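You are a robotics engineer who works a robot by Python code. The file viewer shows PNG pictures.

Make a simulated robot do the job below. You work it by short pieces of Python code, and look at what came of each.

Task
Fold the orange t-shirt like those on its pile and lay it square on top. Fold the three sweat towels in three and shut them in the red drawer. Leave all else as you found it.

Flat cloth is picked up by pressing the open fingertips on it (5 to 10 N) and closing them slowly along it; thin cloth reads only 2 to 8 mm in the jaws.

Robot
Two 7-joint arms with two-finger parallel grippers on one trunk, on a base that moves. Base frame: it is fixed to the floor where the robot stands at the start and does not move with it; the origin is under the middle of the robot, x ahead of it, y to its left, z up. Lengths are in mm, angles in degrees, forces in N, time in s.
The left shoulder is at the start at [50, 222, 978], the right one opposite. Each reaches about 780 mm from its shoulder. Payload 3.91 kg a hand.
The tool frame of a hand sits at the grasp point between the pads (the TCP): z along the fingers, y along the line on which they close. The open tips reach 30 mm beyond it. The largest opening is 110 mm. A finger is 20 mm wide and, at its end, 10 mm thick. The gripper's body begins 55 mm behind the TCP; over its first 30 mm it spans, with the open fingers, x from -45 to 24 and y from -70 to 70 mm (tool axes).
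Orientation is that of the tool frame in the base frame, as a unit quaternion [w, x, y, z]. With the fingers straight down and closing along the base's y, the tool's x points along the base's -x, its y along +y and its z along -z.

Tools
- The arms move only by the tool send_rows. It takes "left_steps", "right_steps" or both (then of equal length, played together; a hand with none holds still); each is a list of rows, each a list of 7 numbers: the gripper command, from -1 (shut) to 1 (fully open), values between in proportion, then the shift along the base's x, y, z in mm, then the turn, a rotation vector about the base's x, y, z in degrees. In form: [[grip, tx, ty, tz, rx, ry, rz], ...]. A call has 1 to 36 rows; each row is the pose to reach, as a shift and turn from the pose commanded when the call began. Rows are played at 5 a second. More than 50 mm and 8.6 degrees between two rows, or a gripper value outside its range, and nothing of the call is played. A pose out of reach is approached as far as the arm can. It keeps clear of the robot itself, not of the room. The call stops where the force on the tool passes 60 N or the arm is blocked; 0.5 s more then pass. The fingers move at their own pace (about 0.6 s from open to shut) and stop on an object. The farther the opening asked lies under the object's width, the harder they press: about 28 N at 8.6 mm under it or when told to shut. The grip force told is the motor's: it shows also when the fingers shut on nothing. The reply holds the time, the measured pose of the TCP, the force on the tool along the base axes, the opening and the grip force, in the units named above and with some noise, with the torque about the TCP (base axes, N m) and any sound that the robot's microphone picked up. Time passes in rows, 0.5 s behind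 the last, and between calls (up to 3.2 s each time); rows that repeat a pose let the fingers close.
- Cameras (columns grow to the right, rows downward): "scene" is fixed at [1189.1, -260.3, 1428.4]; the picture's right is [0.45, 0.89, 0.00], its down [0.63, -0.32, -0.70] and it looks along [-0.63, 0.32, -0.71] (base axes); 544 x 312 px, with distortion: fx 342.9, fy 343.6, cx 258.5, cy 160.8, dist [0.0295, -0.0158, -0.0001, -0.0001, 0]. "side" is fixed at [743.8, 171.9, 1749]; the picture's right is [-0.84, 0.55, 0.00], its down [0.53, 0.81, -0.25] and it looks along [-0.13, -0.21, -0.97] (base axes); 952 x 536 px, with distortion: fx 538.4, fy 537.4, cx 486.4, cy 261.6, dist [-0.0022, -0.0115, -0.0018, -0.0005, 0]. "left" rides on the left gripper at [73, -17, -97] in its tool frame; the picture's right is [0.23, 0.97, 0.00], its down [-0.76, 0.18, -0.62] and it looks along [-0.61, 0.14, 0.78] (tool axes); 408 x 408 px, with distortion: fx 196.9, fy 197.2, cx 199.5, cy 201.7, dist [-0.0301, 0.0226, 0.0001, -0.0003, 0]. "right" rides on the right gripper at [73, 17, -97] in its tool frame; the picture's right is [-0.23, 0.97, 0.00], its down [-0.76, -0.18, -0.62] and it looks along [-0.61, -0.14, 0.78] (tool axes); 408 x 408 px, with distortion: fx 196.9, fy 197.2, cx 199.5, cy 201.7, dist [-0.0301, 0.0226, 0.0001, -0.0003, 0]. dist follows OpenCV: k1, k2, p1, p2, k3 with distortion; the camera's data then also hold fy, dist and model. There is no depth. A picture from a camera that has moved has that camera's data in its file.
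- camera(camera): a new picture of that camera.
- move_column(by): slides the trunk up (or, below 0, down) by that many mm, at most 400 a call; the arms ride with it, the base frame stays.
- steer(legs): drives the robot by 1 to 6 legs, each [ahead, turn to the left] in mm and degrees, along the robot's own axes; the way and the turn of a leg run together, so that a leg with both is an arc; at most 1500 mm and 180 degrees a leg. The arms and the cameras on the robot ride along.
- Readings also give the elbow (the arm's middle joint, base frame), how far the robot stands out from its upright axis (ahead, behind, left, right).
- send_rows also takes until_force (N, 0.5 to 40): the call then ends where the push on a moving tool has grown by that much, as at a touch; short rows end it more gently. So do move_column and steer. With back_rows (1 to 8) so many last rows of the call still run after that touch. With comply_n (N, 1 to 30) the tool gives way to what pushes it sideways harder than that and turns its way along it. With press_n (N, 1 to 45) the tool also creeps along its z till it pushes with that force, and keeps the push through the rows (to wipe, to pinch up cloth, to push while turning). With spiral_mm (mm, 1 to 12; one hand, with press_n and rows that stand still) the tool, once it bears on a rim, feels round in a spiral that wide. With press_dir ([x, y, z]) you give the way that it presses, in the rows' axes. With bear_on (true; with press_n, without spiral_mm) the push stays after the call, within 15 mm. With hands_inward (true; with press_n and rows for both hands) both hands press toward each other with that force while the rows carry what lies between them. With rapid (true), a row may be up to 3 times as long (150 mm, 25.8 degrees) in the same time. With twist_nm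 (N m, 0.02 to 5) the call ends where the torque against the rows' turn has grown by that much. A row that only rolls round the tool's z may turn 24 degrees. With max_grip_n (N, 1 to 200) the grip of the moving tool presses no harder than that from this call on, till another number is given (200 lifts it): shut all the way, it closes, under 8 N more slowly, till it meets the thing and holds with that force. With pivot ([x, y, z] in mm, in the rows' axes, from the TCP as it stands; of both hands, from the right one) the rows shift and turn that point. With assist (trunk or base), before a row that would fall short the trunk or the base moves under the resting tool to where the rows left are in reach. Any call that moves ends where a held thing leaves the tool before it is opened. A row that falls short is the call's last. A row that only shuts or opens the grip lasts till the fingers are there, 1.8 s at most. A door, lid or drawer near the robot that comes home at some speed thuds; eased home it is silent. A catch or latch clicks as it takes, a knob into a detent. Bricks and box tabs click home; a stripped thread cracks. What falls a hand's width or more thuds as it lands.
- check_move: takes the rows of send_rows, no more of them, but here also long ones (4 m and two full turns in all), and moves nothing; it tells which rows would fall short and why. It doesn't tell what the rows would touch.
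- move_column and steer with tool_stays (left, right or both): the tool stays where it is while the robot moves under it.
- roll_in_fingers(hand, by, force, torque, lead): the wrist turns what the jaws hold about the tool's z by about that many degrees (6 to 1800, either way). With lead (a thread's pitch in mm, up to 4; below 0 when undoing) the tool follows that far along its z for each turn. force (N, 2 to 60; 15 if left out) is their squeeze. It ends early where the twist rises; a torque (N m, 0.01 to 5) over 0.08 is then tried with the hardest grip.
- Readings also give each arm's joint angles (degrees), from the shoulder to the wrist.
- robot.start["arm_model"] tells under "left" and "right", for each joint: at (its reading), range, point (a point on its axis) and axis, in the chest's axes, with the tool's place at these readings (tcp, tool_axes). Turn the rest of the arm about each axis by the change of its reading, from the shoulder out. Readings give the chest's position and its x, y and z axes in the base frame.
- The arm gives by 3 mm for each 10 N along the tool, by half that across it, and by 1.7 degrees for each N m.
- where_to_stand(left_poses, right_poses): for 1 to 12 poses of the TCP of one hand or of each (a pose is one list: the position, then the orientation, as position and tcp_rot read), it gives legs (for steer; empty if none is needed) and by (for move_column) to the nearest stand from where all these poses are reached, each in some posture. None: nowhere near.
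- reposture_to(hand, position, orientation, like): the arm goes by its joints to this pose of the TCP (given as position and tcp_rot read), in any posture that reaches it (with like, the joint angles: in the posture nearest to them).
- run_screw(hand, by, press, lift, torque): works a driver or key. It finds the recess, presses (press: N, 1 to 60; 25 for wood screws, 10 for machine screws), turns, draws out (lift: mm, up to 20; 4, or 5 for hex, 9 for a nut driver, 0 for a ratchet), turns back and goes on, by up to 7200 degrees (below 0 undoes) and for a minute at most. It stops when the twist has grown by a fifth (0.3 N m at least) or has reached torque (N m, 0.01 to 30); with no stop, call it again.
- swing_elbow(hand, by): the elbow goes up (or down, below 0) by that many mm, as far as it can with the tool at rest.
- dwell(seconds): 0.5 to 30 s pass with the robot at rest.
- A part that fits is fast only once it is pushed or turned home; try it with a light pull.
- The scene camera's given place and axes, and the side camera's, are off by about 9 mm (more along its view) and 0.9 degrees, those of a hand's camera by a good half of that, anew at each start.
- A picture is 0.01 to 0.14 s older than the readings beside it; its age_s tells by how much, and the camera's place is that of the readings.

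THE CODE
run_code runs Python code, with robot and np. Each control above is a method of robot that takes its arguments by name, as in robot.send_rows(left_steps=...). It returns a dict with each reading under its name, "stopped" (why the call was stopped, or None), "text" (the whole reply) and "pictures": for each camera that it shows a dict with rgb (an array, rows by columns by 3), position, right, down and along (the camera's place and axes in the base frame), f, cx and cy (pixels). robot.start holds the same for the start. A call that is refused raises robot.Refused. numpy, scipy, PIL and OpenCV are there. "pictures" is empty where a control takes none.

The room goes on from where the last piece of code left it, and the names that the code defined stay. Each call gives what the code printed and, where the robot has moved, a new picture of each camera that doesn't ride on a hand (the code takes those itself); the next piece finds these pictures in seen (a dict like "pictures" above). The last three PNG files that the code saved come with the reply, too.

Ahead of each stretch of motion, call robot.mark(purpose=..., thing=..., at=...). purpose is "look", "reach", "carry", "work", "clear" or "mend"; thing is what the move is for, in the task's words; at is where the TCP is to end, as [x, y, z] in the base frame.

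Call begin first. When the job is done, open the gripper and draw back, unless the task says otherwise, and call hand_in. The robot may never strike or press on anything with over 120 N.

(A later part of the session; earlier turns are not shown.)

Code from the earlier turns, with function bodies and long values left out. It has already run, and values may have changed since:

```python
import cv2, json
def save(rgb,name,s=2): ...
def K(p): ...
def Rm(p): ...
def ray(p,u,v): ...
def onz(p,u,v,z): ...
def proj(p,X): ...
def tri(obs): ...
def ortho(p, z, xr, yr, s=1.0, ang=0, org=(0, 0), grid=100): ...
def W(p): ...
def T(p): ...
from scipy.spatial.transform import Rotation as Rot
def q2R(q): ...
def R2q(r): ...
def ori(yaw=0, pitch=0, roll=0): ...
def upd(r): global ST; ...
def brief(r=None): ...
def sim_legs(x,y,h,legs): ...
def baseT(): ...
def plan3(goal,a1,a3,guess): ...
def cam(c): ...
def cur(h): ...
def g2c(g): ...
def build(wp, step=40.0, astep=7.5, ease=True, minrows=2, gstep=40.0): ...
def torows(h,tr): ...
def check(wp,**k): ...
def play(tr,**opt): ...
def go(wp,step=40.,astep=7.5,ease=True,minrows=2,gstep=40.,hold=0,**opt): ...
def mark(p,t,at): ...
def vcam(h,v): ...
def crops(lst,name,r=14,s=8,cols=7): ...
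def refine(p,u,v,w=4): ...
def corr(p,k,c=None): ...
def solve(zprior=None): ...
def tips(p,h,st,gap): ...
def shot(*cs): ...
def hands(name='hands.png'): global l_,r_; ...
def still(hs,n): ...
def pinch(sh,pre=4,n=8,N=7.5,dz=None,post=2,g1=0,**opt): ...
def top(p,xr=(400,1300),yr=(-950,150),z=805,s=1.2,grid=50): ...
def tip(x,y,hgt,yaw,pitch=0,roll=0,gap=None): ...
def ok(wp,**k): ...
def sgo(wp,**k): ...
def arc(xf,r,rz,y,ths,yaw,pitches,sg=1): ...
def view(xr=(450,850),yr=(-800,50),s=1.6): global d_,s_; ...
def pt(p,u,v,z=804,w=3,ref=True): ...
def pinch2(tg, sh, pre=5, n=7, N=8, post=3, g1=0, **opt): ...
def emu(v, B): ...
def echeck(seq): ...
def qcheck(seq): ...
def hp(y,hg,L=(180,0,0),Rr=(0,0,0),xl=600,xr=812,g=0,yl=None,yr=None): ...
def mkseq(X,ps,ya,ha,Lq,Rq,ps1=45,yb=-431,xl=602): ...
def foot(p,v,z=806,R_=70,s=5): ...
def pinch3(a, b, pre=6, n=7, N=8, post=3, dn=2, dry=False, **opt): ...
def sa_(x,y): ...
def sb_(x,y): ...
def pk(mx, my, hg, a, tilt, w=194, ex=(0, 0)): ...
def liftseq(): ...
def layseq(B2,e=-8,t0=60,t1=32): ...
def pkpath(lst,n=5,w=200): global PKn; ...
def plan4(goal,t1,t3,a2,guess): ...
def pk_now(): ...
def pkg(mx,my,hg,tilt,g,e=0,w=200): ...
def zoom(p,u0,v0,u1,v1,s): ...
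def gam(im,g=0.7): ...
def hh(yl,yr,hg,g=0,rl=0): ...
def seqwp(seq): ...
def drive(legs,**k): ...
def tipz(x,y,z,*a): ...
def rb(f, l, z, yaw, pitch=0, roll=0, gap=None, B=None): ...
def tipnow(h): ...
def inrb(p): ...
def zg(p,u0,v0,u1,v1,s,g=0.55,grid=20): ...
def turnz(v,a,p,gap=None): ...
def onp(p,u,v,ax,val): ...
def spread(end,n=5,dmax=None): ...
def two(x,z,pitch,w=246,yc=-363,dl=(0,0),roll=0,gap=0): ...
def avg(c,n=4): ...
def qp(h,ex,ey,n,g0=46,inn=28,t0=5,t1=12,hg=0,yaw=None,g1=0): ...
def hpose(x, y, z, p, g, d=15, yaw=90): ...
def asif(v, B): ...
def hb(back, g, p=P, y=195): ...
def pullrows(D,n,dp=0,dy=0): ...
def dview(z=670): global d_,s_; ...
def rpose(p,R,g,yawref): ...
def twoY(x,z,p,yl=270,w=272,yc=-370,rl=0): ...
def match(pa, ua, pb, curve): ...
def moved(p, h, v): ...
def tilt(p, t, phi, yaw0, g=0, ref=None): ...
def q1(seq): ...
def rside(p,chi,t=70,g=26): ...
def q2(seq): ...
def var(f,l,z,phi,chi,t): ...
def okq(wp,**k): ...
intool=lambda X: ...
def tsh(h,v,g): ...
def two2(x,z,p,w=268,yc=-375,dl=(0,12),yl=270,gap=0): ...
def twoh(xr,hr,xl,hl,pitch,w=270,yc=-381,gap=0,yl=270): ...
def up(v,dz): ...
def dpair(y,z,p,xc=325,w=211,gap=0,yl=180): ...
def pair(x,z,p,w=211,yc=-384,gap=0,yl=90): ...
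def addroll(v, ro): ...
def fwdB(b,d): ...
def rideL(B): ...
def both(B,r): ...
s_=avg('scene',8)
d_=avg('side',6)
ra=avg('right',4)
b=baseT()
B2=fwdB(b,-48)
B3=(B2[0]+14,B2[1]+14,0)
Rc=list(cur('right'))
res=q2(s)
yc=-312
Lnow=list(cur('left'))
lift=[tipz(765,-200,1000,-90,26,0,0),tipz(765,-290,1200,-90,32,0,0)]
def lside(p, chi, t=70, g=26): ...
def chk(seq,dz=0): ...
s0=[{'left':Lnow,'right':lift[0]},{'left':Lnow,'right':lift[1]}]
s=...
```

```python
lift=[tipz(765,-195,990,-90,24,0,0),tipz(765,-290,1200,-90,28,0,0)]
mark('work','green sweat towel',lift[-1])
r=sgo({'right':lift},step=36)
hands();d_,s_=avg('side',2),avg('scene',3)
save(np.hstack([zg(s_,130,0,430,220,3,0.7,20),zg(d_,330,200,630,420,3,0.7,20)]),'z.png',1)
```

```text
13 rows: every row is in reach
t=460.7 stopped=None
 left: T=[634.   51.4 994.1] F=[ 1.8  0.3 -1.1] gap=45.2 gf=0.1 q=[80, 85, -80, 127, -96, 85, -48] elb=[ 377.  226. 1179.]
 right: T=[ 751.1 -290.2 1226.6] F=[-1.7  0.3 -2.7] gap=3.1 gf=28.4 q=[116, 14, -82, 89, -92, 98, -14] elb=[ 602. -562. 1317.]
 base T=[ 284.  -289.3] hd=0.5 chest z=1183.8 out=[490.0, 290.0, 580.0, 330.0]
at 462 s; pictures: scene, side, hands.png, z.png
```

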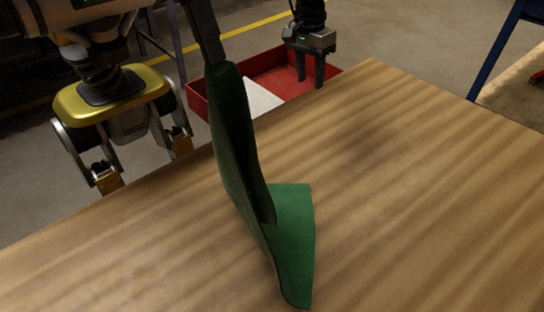

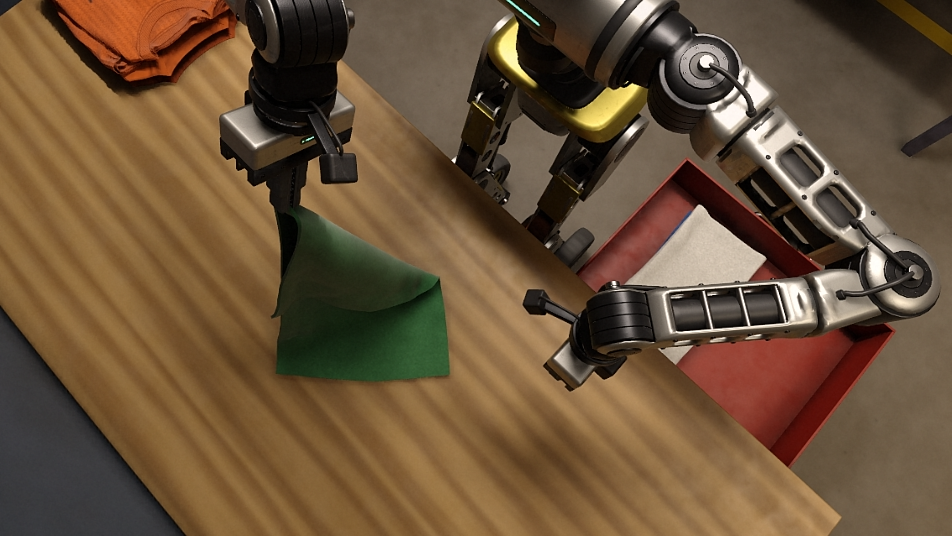

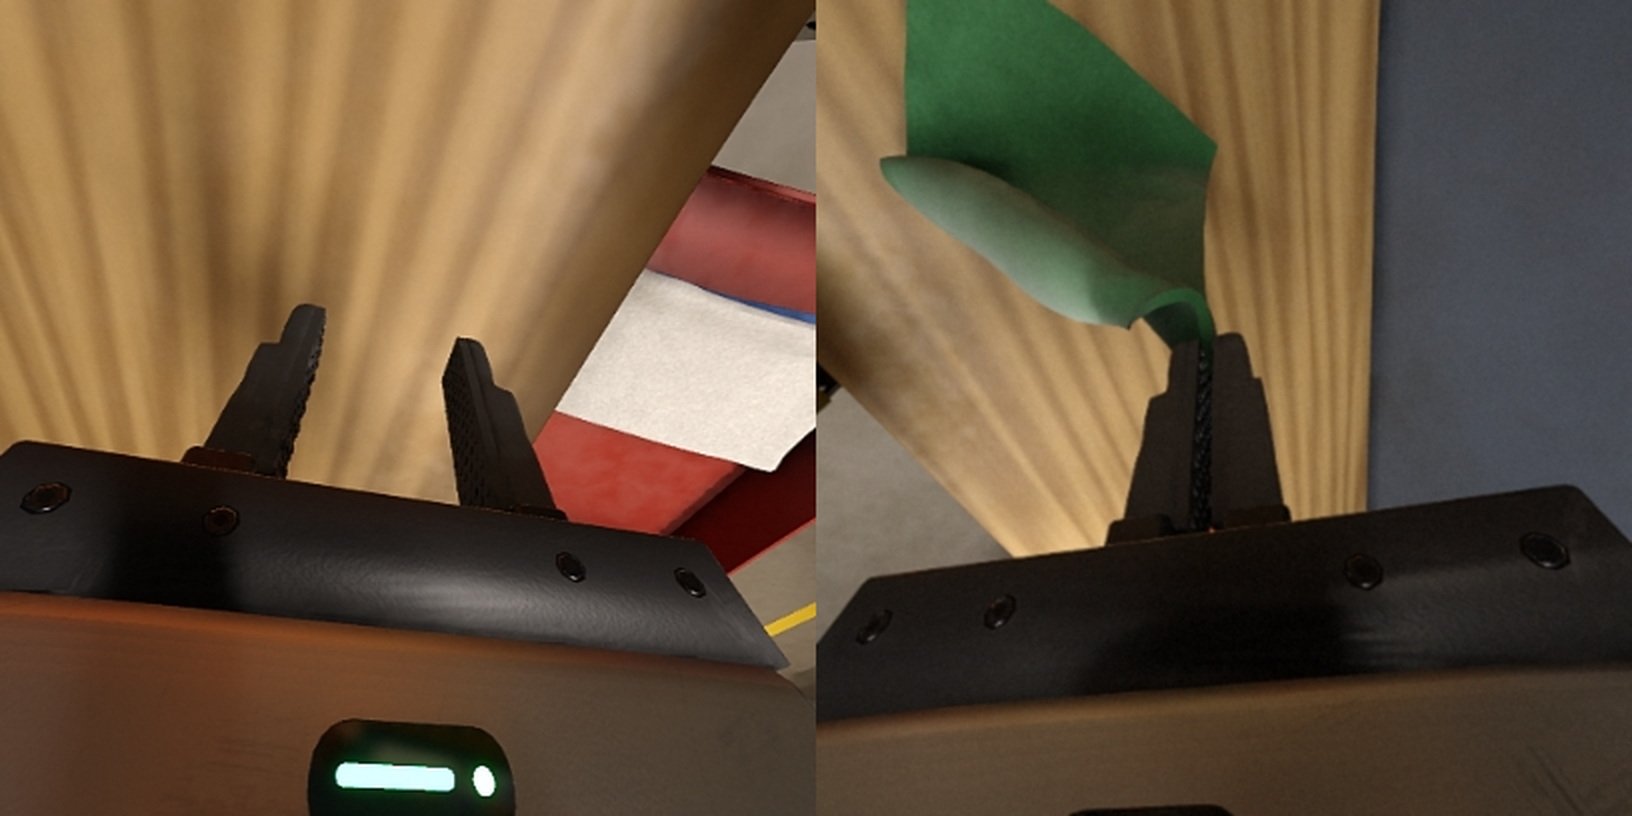

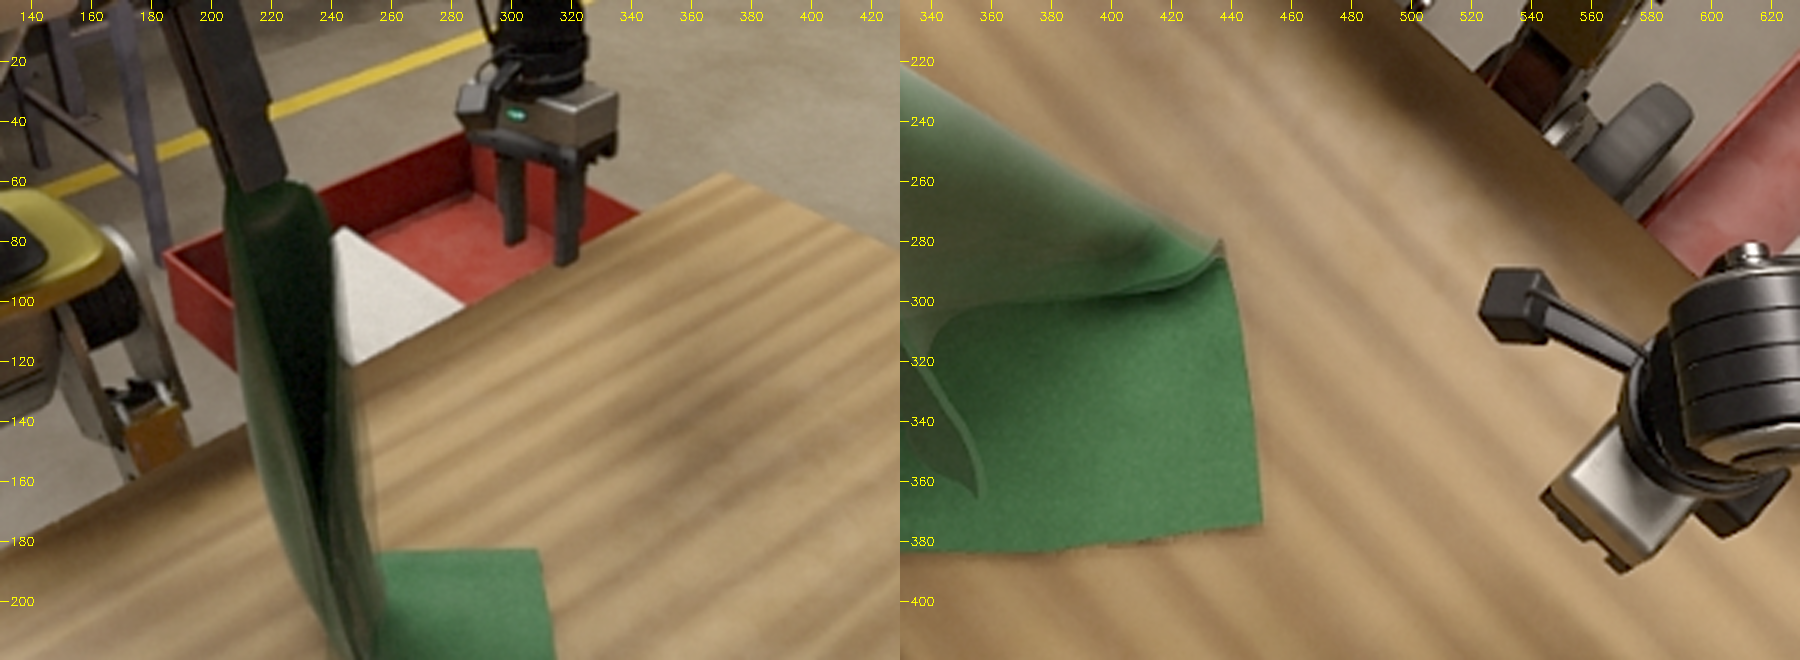

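```python
hands();d_,s_=avg('side',3),avg('scene',4)
save(np.hstack([zg(s_,170,30,370,312,3.5,0.55,20),zg(d_,230,150,512,432,3.5,0.6,20)]),'z.png',1)
```

```text
at 467 s; pictures: hands.png, z.png
```

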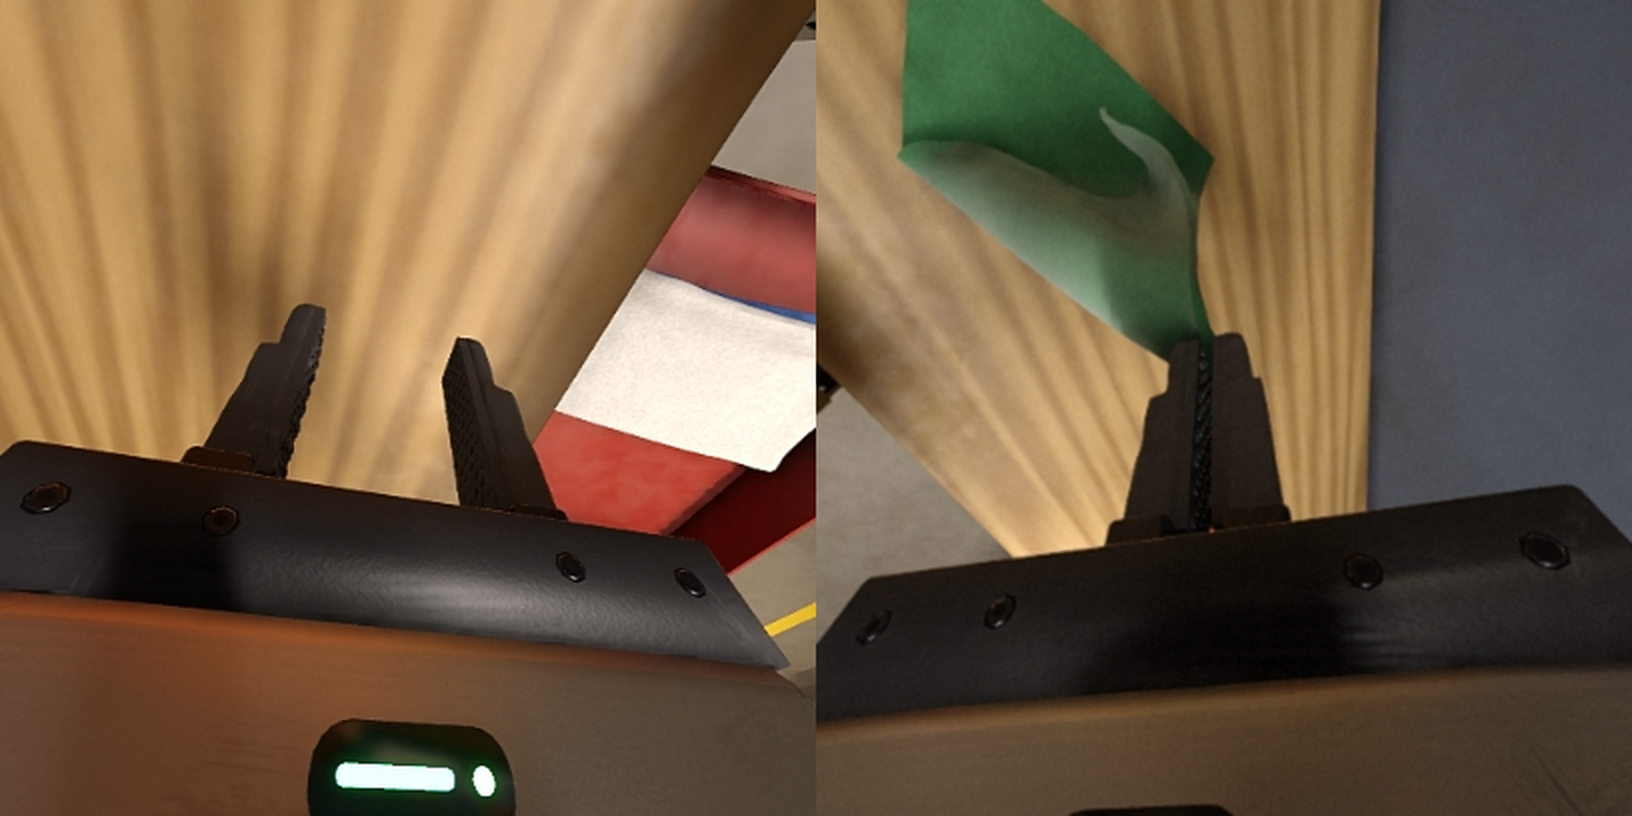

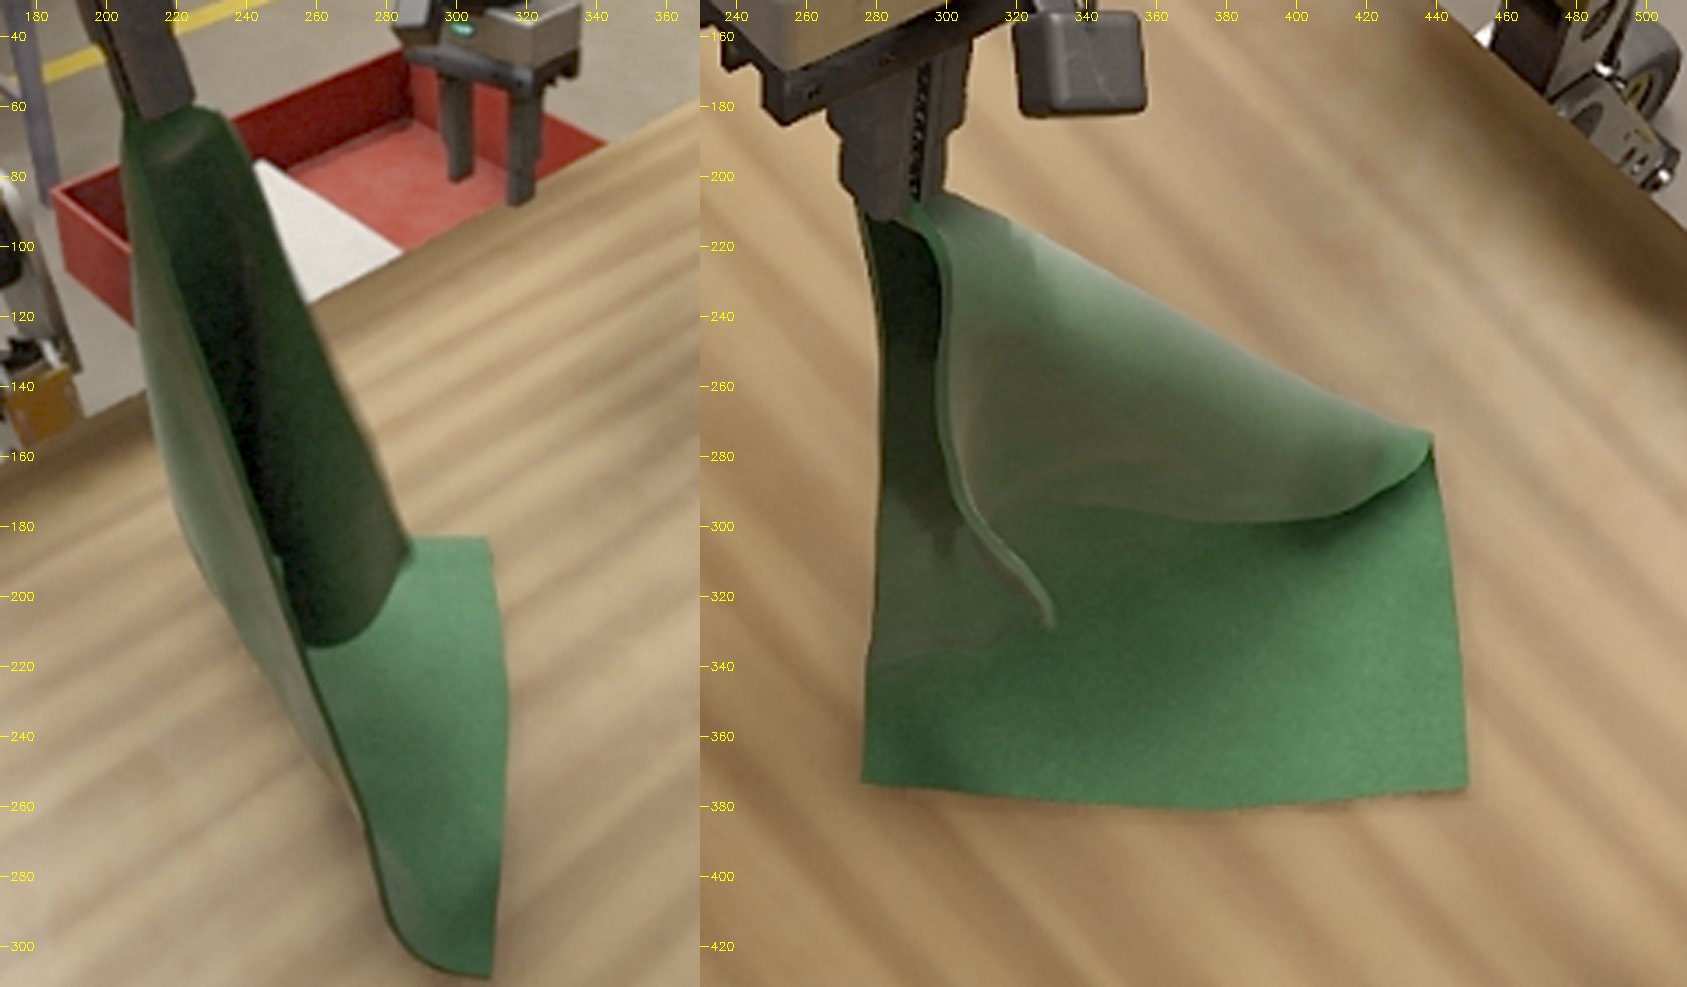

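```python
prev=None
for i in range(14):
    p=shot('side');p=p[0] if isinstance(p,(list,tuple)) else p
    im=cv2.GaussianBlur(p['rgb'][200:390,260:460].astype(np.float32),(5,5),0)
    if prev is not None: print(i,int((np.abs(im-prev).max(2)>18).sum()),end='; ')
    prev=im
hands();d_,s_=avg('side',3),avg('scene',4)
save(np.hstack([zg(s_,210,130,330,250,6,0.55,10),zg(d_,260,250,380,370,6,0.6,10)]),'z.png',1)
```

```text
1 0; 2 0; 3 0; 4 0; 5 0; 6 0; 7 0; 8 0; 9 0; 10 0; 11 0; 12 0; 13 0;
at 468 s; pictures: hands.png, z.png
```

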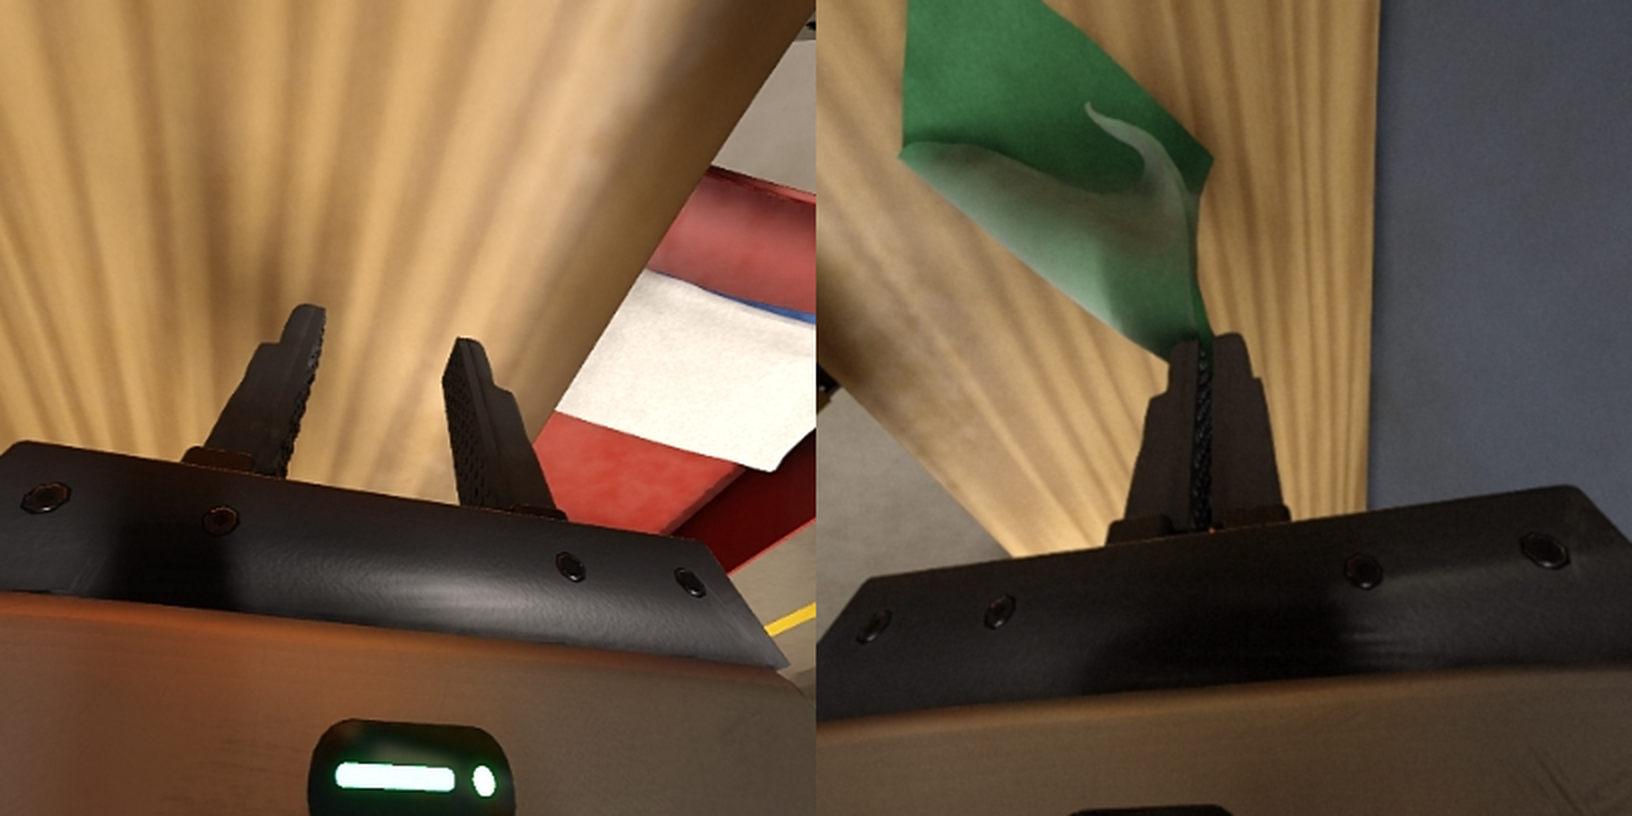

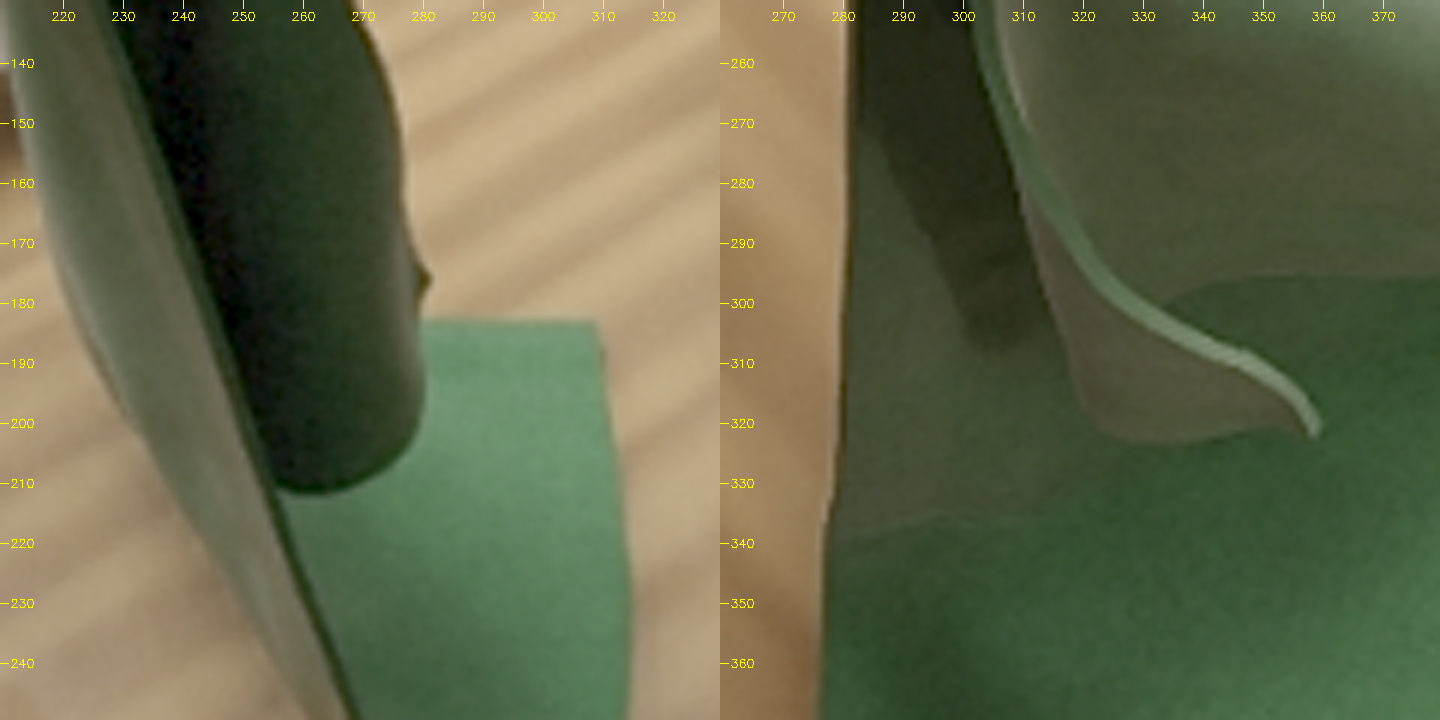

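```python
ra=avg('right',4)
X,e=tri([(d_,359,321.5),(s_,281.2,176),(ra,136,51)]);print(T(X),e)
X,e=tri([(d_,359,321.5),(s_,281.2,176)]);print(T(X),e)
save(zg(ra,100,30,220,190,6,0.7,10),'z.png',1)
sc=[(281.2,176),(279,171),(277,165),(276.5,157),(276,148),(273,139),(268,130),(260,113),(250,92),(240,72)]
for uv in [(355,314),(348,309),(338,305),(326,298),(318,288),(310,277),(304,260)]:
    print(uv,match(d_,uv,s_,sc))
lg=[(281.2,176),(279.5,181),(280,188),(280.5,195),(279.5,203),(274,208),(266,211.5),(258,211.5)]
for uv in [(352,321),(342,322),(332,323.5),(323,321)]:
    print(uv,match(d_,uv,s_,lg))
```

```text
[ 810.  -202.6  959.5] [0.2, 0.1, 0.2]
[ 810.  -202.6  959.5] [0.2, 0.2]
(355, 314) (array([ 805., -208.,  984.]), [0.0, 0.0])
(348, 309) (array([ 806., -213., 1010.]), [0.0, 0.0])
(338, 305) (array([ 810., -219., 1035.]), [0.0, 0.0])
(326, 298) (array([ 813., -228., 1061.]), [0.1, 0.1])
(318, 288) (array([ 809., -237., 1085.]), [0.0, 0.0])
(310, 277) (array([ 805., -245., 1108.]), [0.1, 0.1])
(304, 260) (array([ 794., -253., 1140.]), [0.2, 0.2])
(352, 321) (array([ 817., -212.,  953.]), [0.0, 0.0])
(342, 322) (array([ 828., -222.,  954.]), [0.0, 0.0])
(332, 323.5) (array([ 841., -233.,  945.]), [0.0, 0.0])
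(323, 321) (array([ 845., -238.,  970.]), [0.0, 0.0])
at 468 s; pictures: z.png
```

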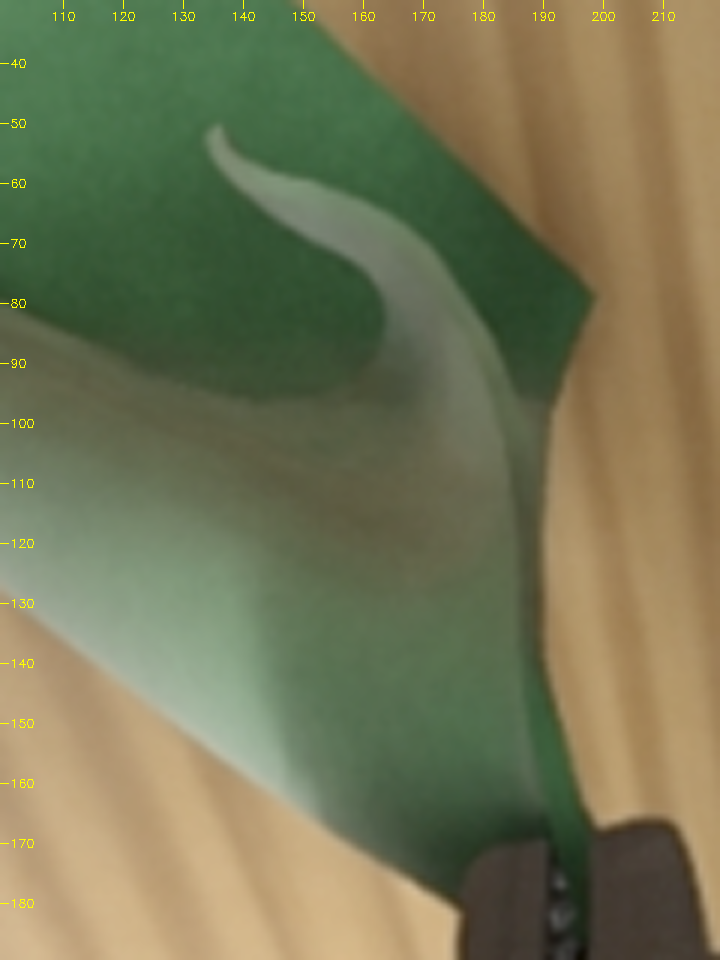

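```python
def axis(chi,t): return np.array([np.cos(np.radians(chi))*np.sin(np.radians(t)),np.sin(np.radians(chi))*np.sin(np.radians(t)),-np.cos(np.radians(t))])
G=np.array([825,-225,975.]);chi,t=-50,72
pre=lside(G-85*axis(chi,t),chi,t,38);g=lside(G,chi,t,38);print(np.round(pre),np.round(g))
Rn=list(cur('right'))
topp=[two2(x,z,p,268,yc,(0,0),90) for x,z,p in [(740,1180,20),(550,1286,0),(572,1254,0),(634,1216,0),(724,1157,8),(826,1062,15),(924,958,26),(990,860,35)]]
print(chk([{'left':pre,'right':Rn},{'left':g,'right':Rn}]+topp))
mark('reach','green sweat towel',g)
r=sgo({'left':[pre]},step=35,astep=8)
hands();d_,s_=avg('side',2),avg('scene',2)
save(np.hstack([zg(s_,210,110,350,250,5,0.55,10),zg(d_,280,240,420,380,5,0.6,10)]),'z.png',1)
```

```text
[ 755. -141. 1011.  105.   38.  -67.   38.] [ 807. -203.  984.  105.   38.  -67.   38.]
ok
11 rows: every row is in reach
t=470.4 stopped=None
 left: T=[ 755.1 -140.9 1010.8] F=[ 0.4 -0.3 -3. ] gap=39.2 gf=0.1 q=[60, 69, -79, 119, -110, 8, 2] elb=[ 442.  202. 1125.]
 right: T=[ 751.1 -289.9 1226.2] F=[-1.9  0.9 -2.6] gap=3.1 gf=28.5 q=[116, 13, -82, 89, -92, 98, -14] elb=[ 603. -562. 1317.]
 base T=[ 284.  -289.3] hd=0.5 chest z=1184.6 out=[510.0, 290.0, 560.0, 330.0]
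at 471 s; pictures: scene, side, hands.png, z.png
```

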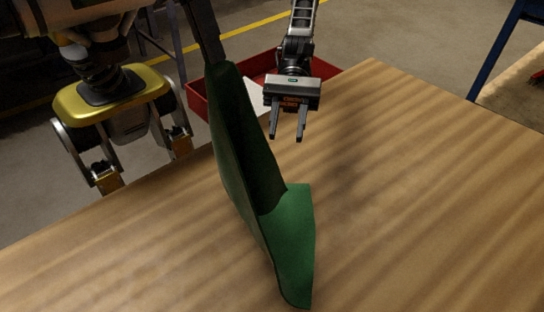

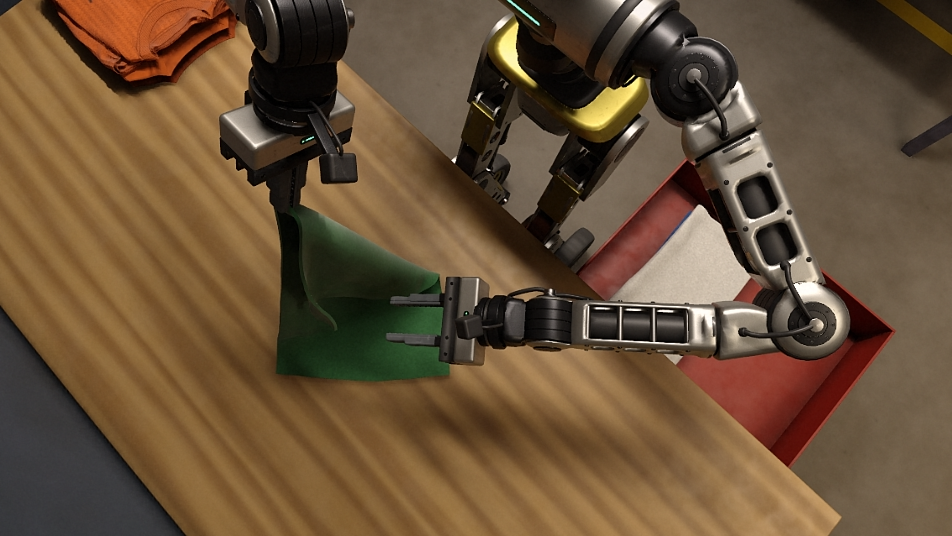

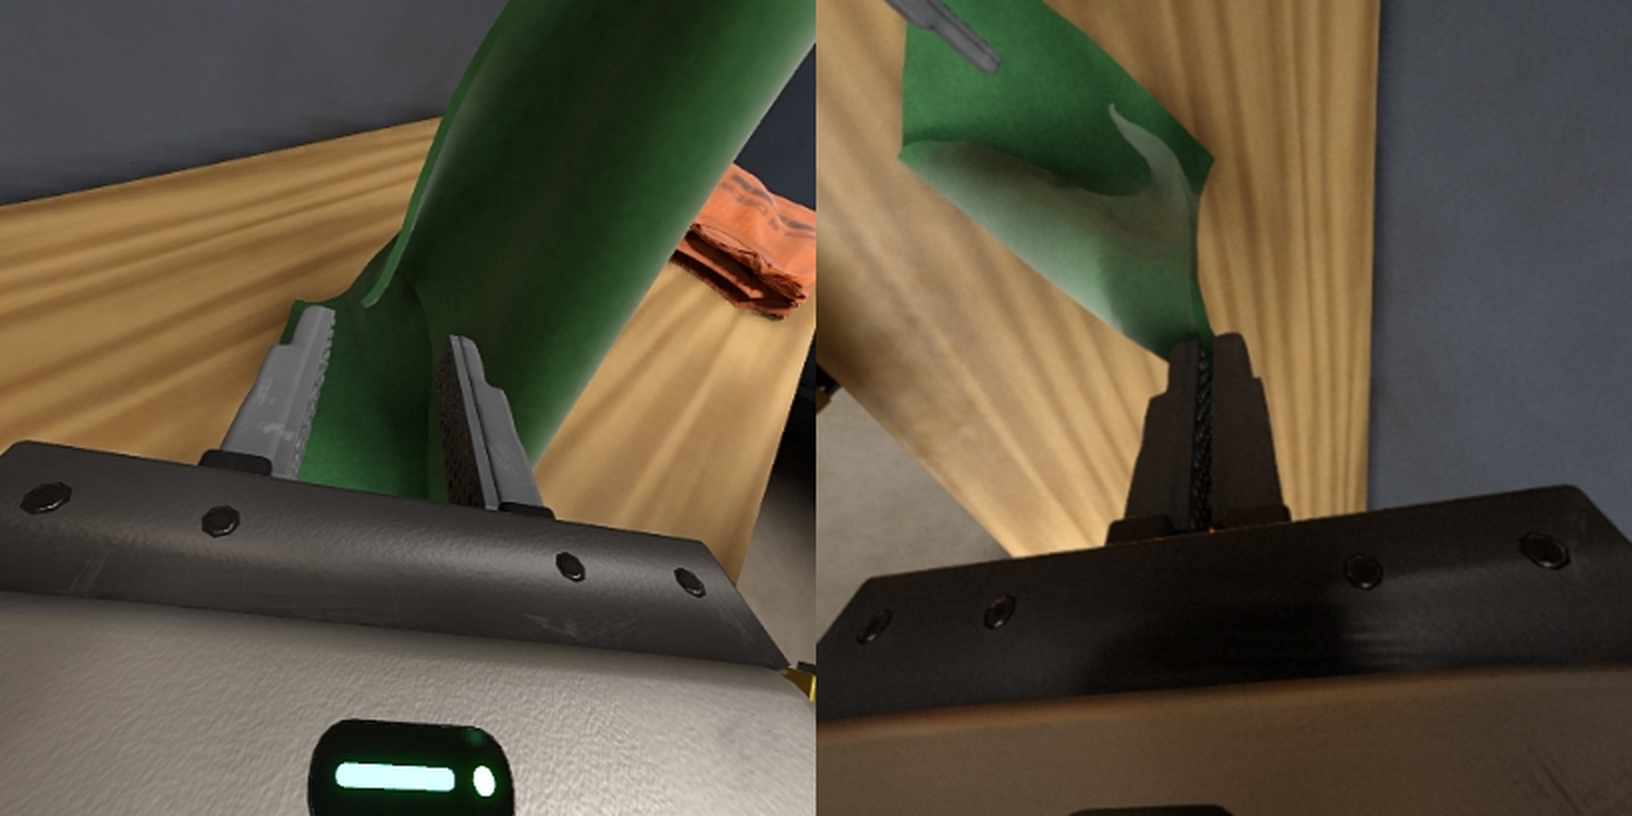

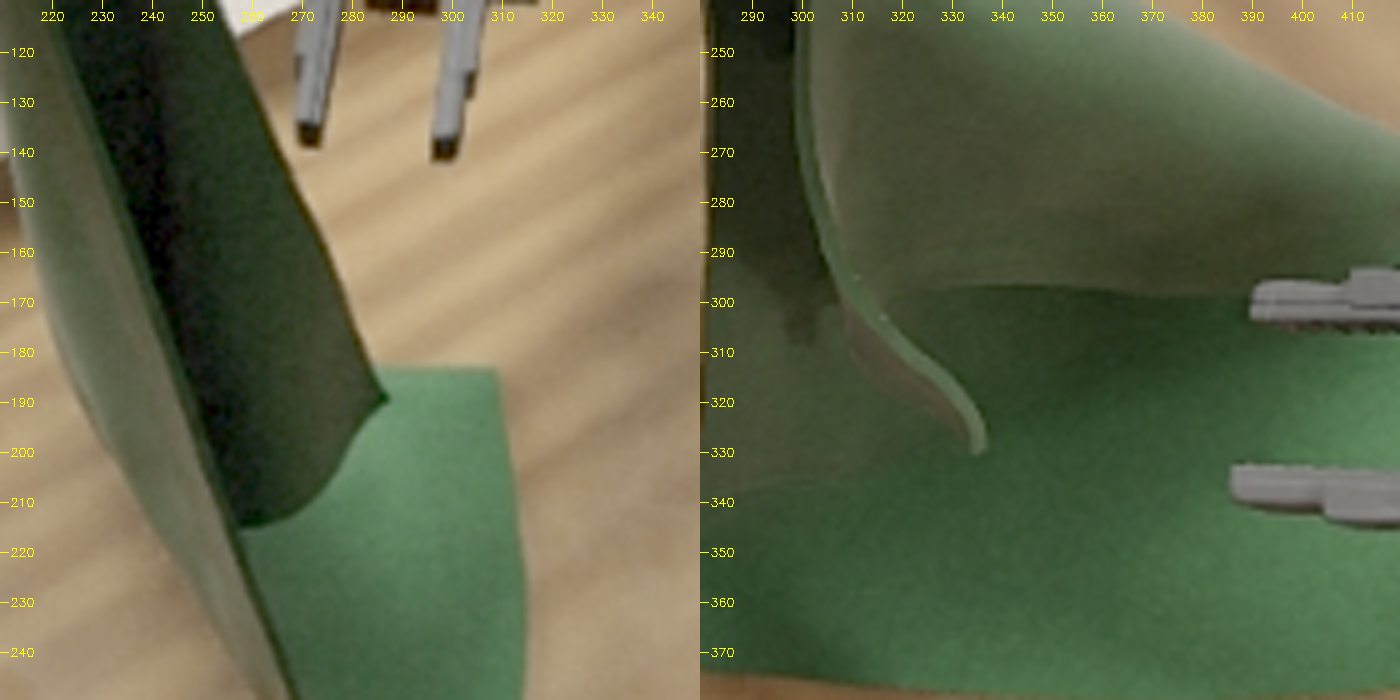

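```python
r=upd(robot.dwell(seconds=5))
ims=[]
for i in range(4):
    p=shot('side');p=p[0] if isinstance(p,(list,tuple)) else p
    ims.append(zg(p,290,280,370,345,5,0.6,10))
    if i<3: r=upd(robot.dwell(seconds=0.5))
save(np.vstack([np.hstack(ims[:2]),np.hstack(ims[2:])]),'z2.png',1)
hands();d_,s_=avg('side',2),avg('scene',2)
save(np.hstack([zg(s_,230,130,330,230,7,0.55,10),zg(d_,285,255,385,355,7,0.6,10)]),'z.png',1)
```

```text
at 478 s; pictures: scene, side, z2.png, hands.png, z.png
```

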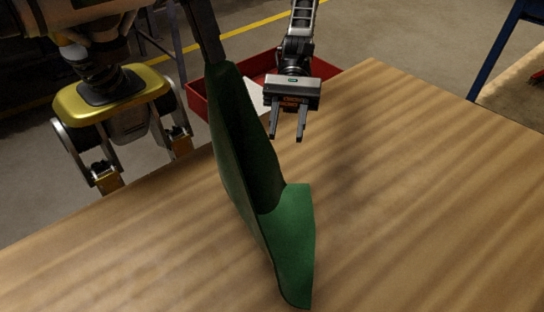

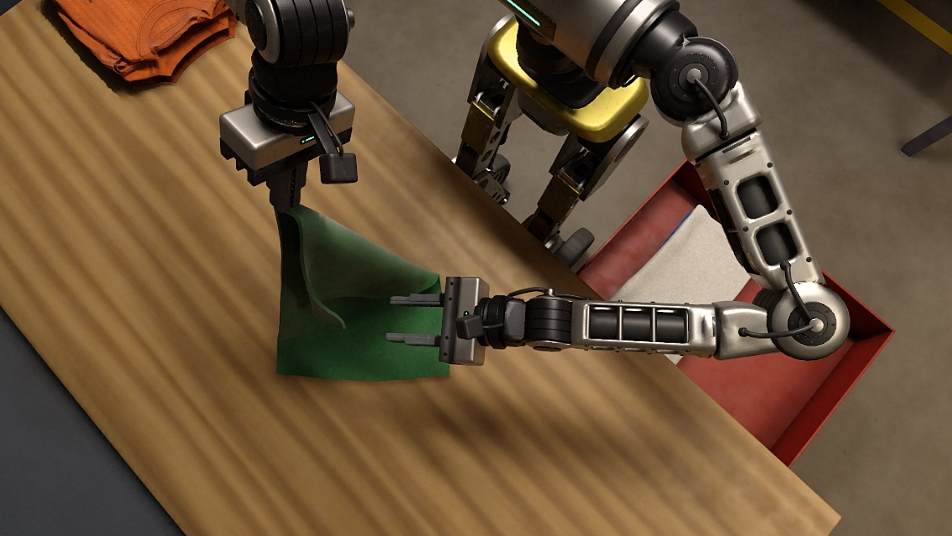

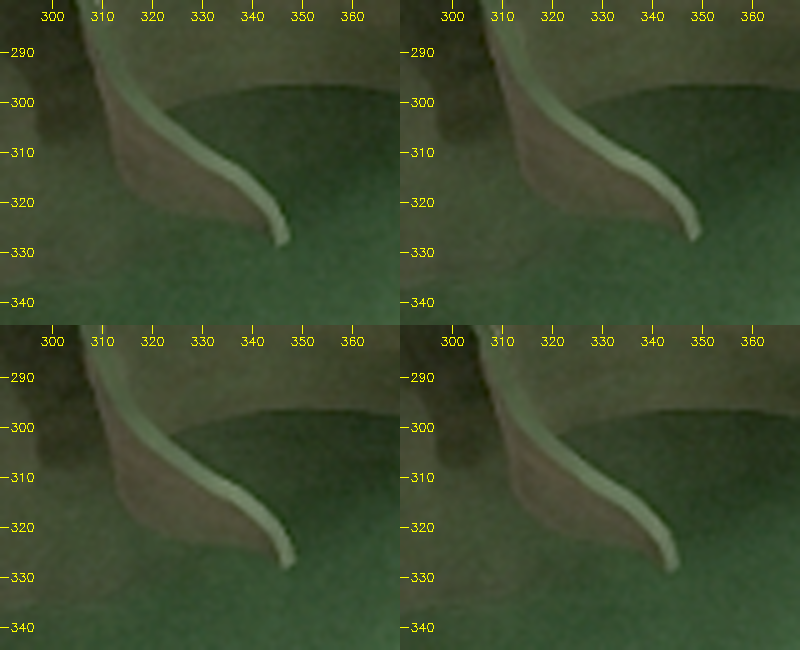

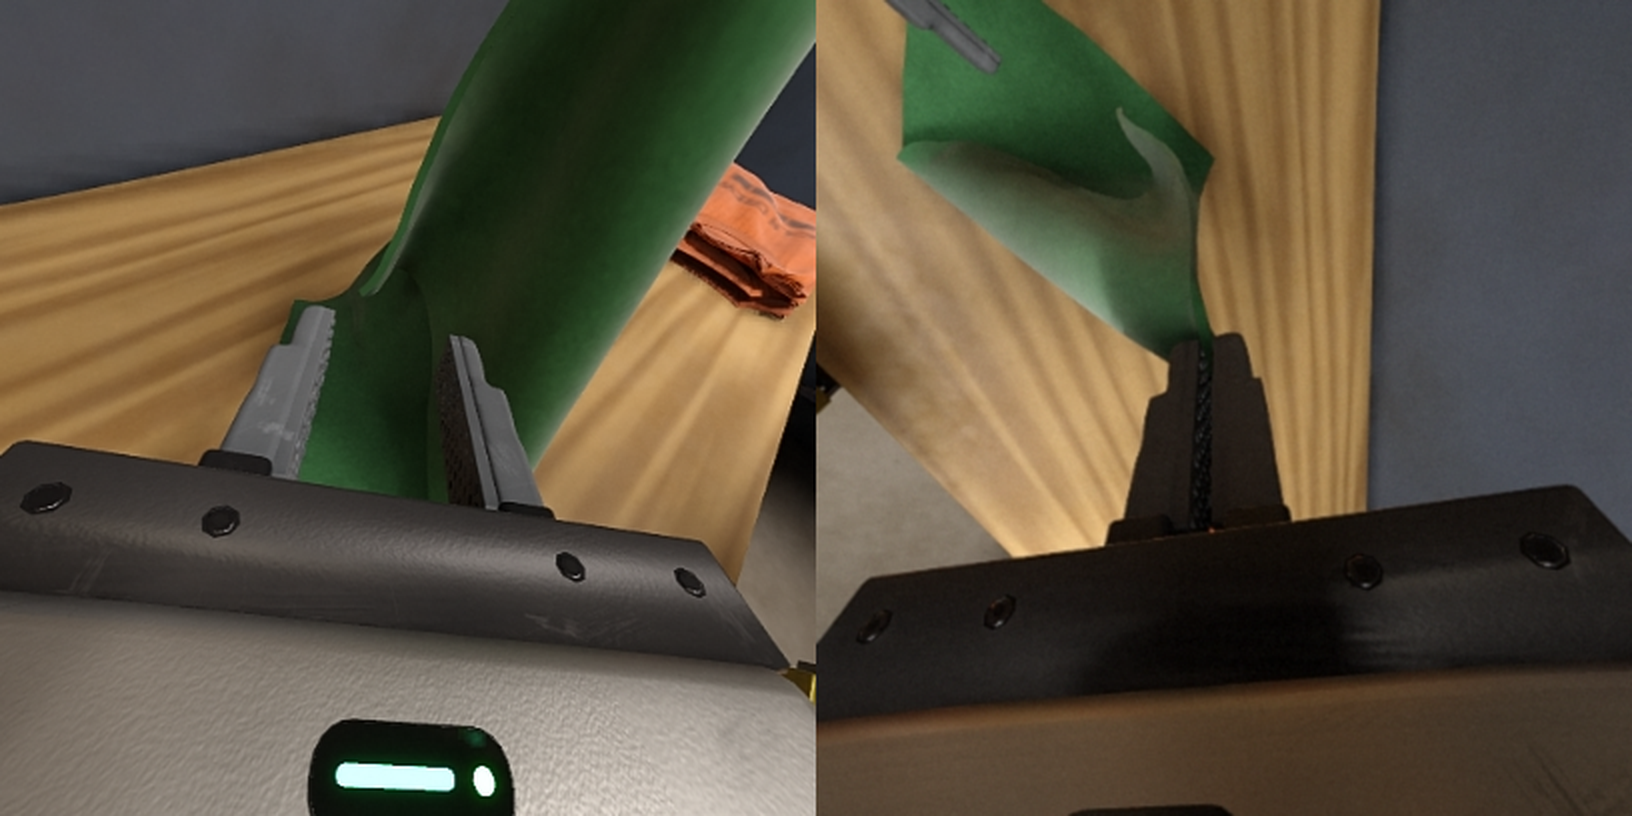

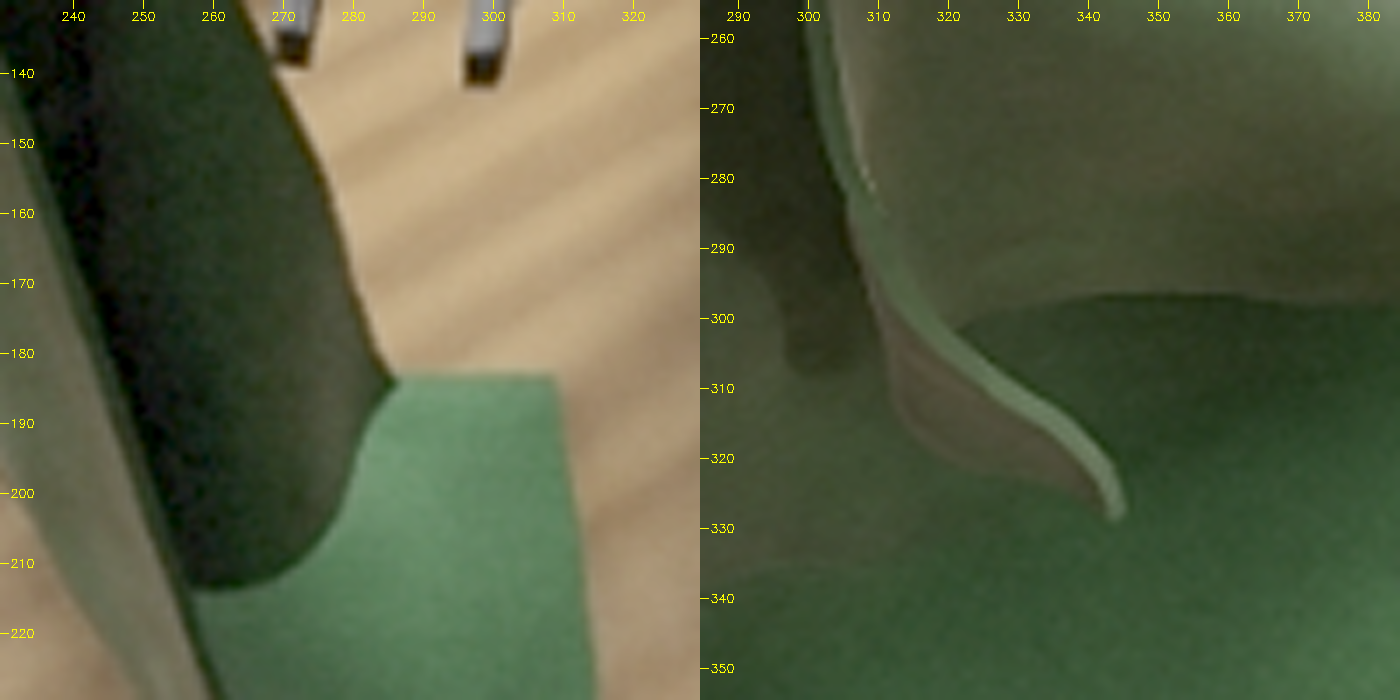

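```python
la=avg('left',2)
X,e=tri([(d_,344,328.5),(s_,286.2,184)]);print(T(X),e)
X,e=tri([(d_,344,328.5),(s_,286.2,184),(la,182,146)]);print(T(X),e)
sc=[(286.2,184),(283,179),(280.5,172),(278.5,163),(276,154),(272,146),(268,139),(263,130)]
for uv in [(342,321),(336,314),(327,309),(318,301),(311,291)]:
    print(uv,match(d_,uv,s_,sc))
lg=[(286.2,184),(282.5,189),(280.5,195),(278.5,202),(274,208),(267,212.5),(258,214)]
for uv in [(338,325),(331,323),(323,321.5),(316,318)]:
    print(uv,match(d_,uv,s_,lg))
```

```text
[ 831.6 -210.3  961.8] [0.2, 0.2]
[ 831.  -210.1  960.5] [0.9, 0.5, 0.9]
(342, 321) (array([ 825., -215.,  979.]), [0.1, 0.1])
(336, 314) (array([ 822., -221., 1005.]), [0.0, 0.0])
(327, 309) (array([ 824., -228., 1027.]), [0.0, 0.0])
(318, 301) (array([ 823., -236., 1053.]), [0.0, 0.0])
(311, 291) (array([ 819., -244., 1075.]), [0.0, 0.0])
(338, 325) (array([ 834., -220.,  961.]), [0.0, 0.0])
(331, 323) (array([ 840., -230.,  962.]), [0.0, 0.0])
(323, 321.5) (array([ 846., -239.,  963.]), [0.0, 0.0])
(316, 318) (array([ 851., -253.,  954.]), [0.0, 0.0])
at 478 s; pictures: none, as the robot has not moved
```

```python
chi,t=-57,75
G=np.array([822,-213,981.])+20*axis(chi,85)
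w=[lside(G-42*axis(chi,t),chi,t,38),lside(G,chi,t,34)]
print(np.round(G),chk([{'left':x,'right':Rn} for x in w]+topp))
mark('reach','green sweat towel',w[-1])
tr=build({'left':w},step=20,astep=6)
e=tr['left'][-1].copy()
ex=[np.r_[e[:6],g_] for g_ in (22,10,0,0,0)]
tr['left']=np.vstack([tr['left']]+ex)
c=robot.check_move(left_steps=torows('left',tr['left']))['text'];print(c)
if 'every row' in c: r=play(tr);brief(r)
hands();d_,s_=avg('side',2),avg('scene',2)
save(np.hstack([zg(s_,230,110,350,230,6,0.55,10),zg(d_,285,255,405,375,6,0.6,10)]),'z.png',1)
```

```text
[ 833. -230.  979.] ok
every row is in reach
t=485.8 stopped=None
 left: T=[ 816.6 -205.9  987.2] F=[ 0.8 -1.3 -1.1] gap=3.9 gf=9.4 q=[58, 50, -75, 99, -66, 13, -48] elb=[ 511.  146. 1078.]
 right: T=[ 751.1 -290.  1226.2] F=[-1.9  1.  -2. ] gap=3.1 gf=27.9 q=[116, 13, -82, 89, -92, 98, -14] elb=[ 602. -562. 1317.]
 base T=[ 284.  -289.3] hd=0.5 chest z=1183.9 out=[560.0, 290.0, 500.0, 330.0]
at 486 s; pictures: scene, side, hands.png, z.png
```

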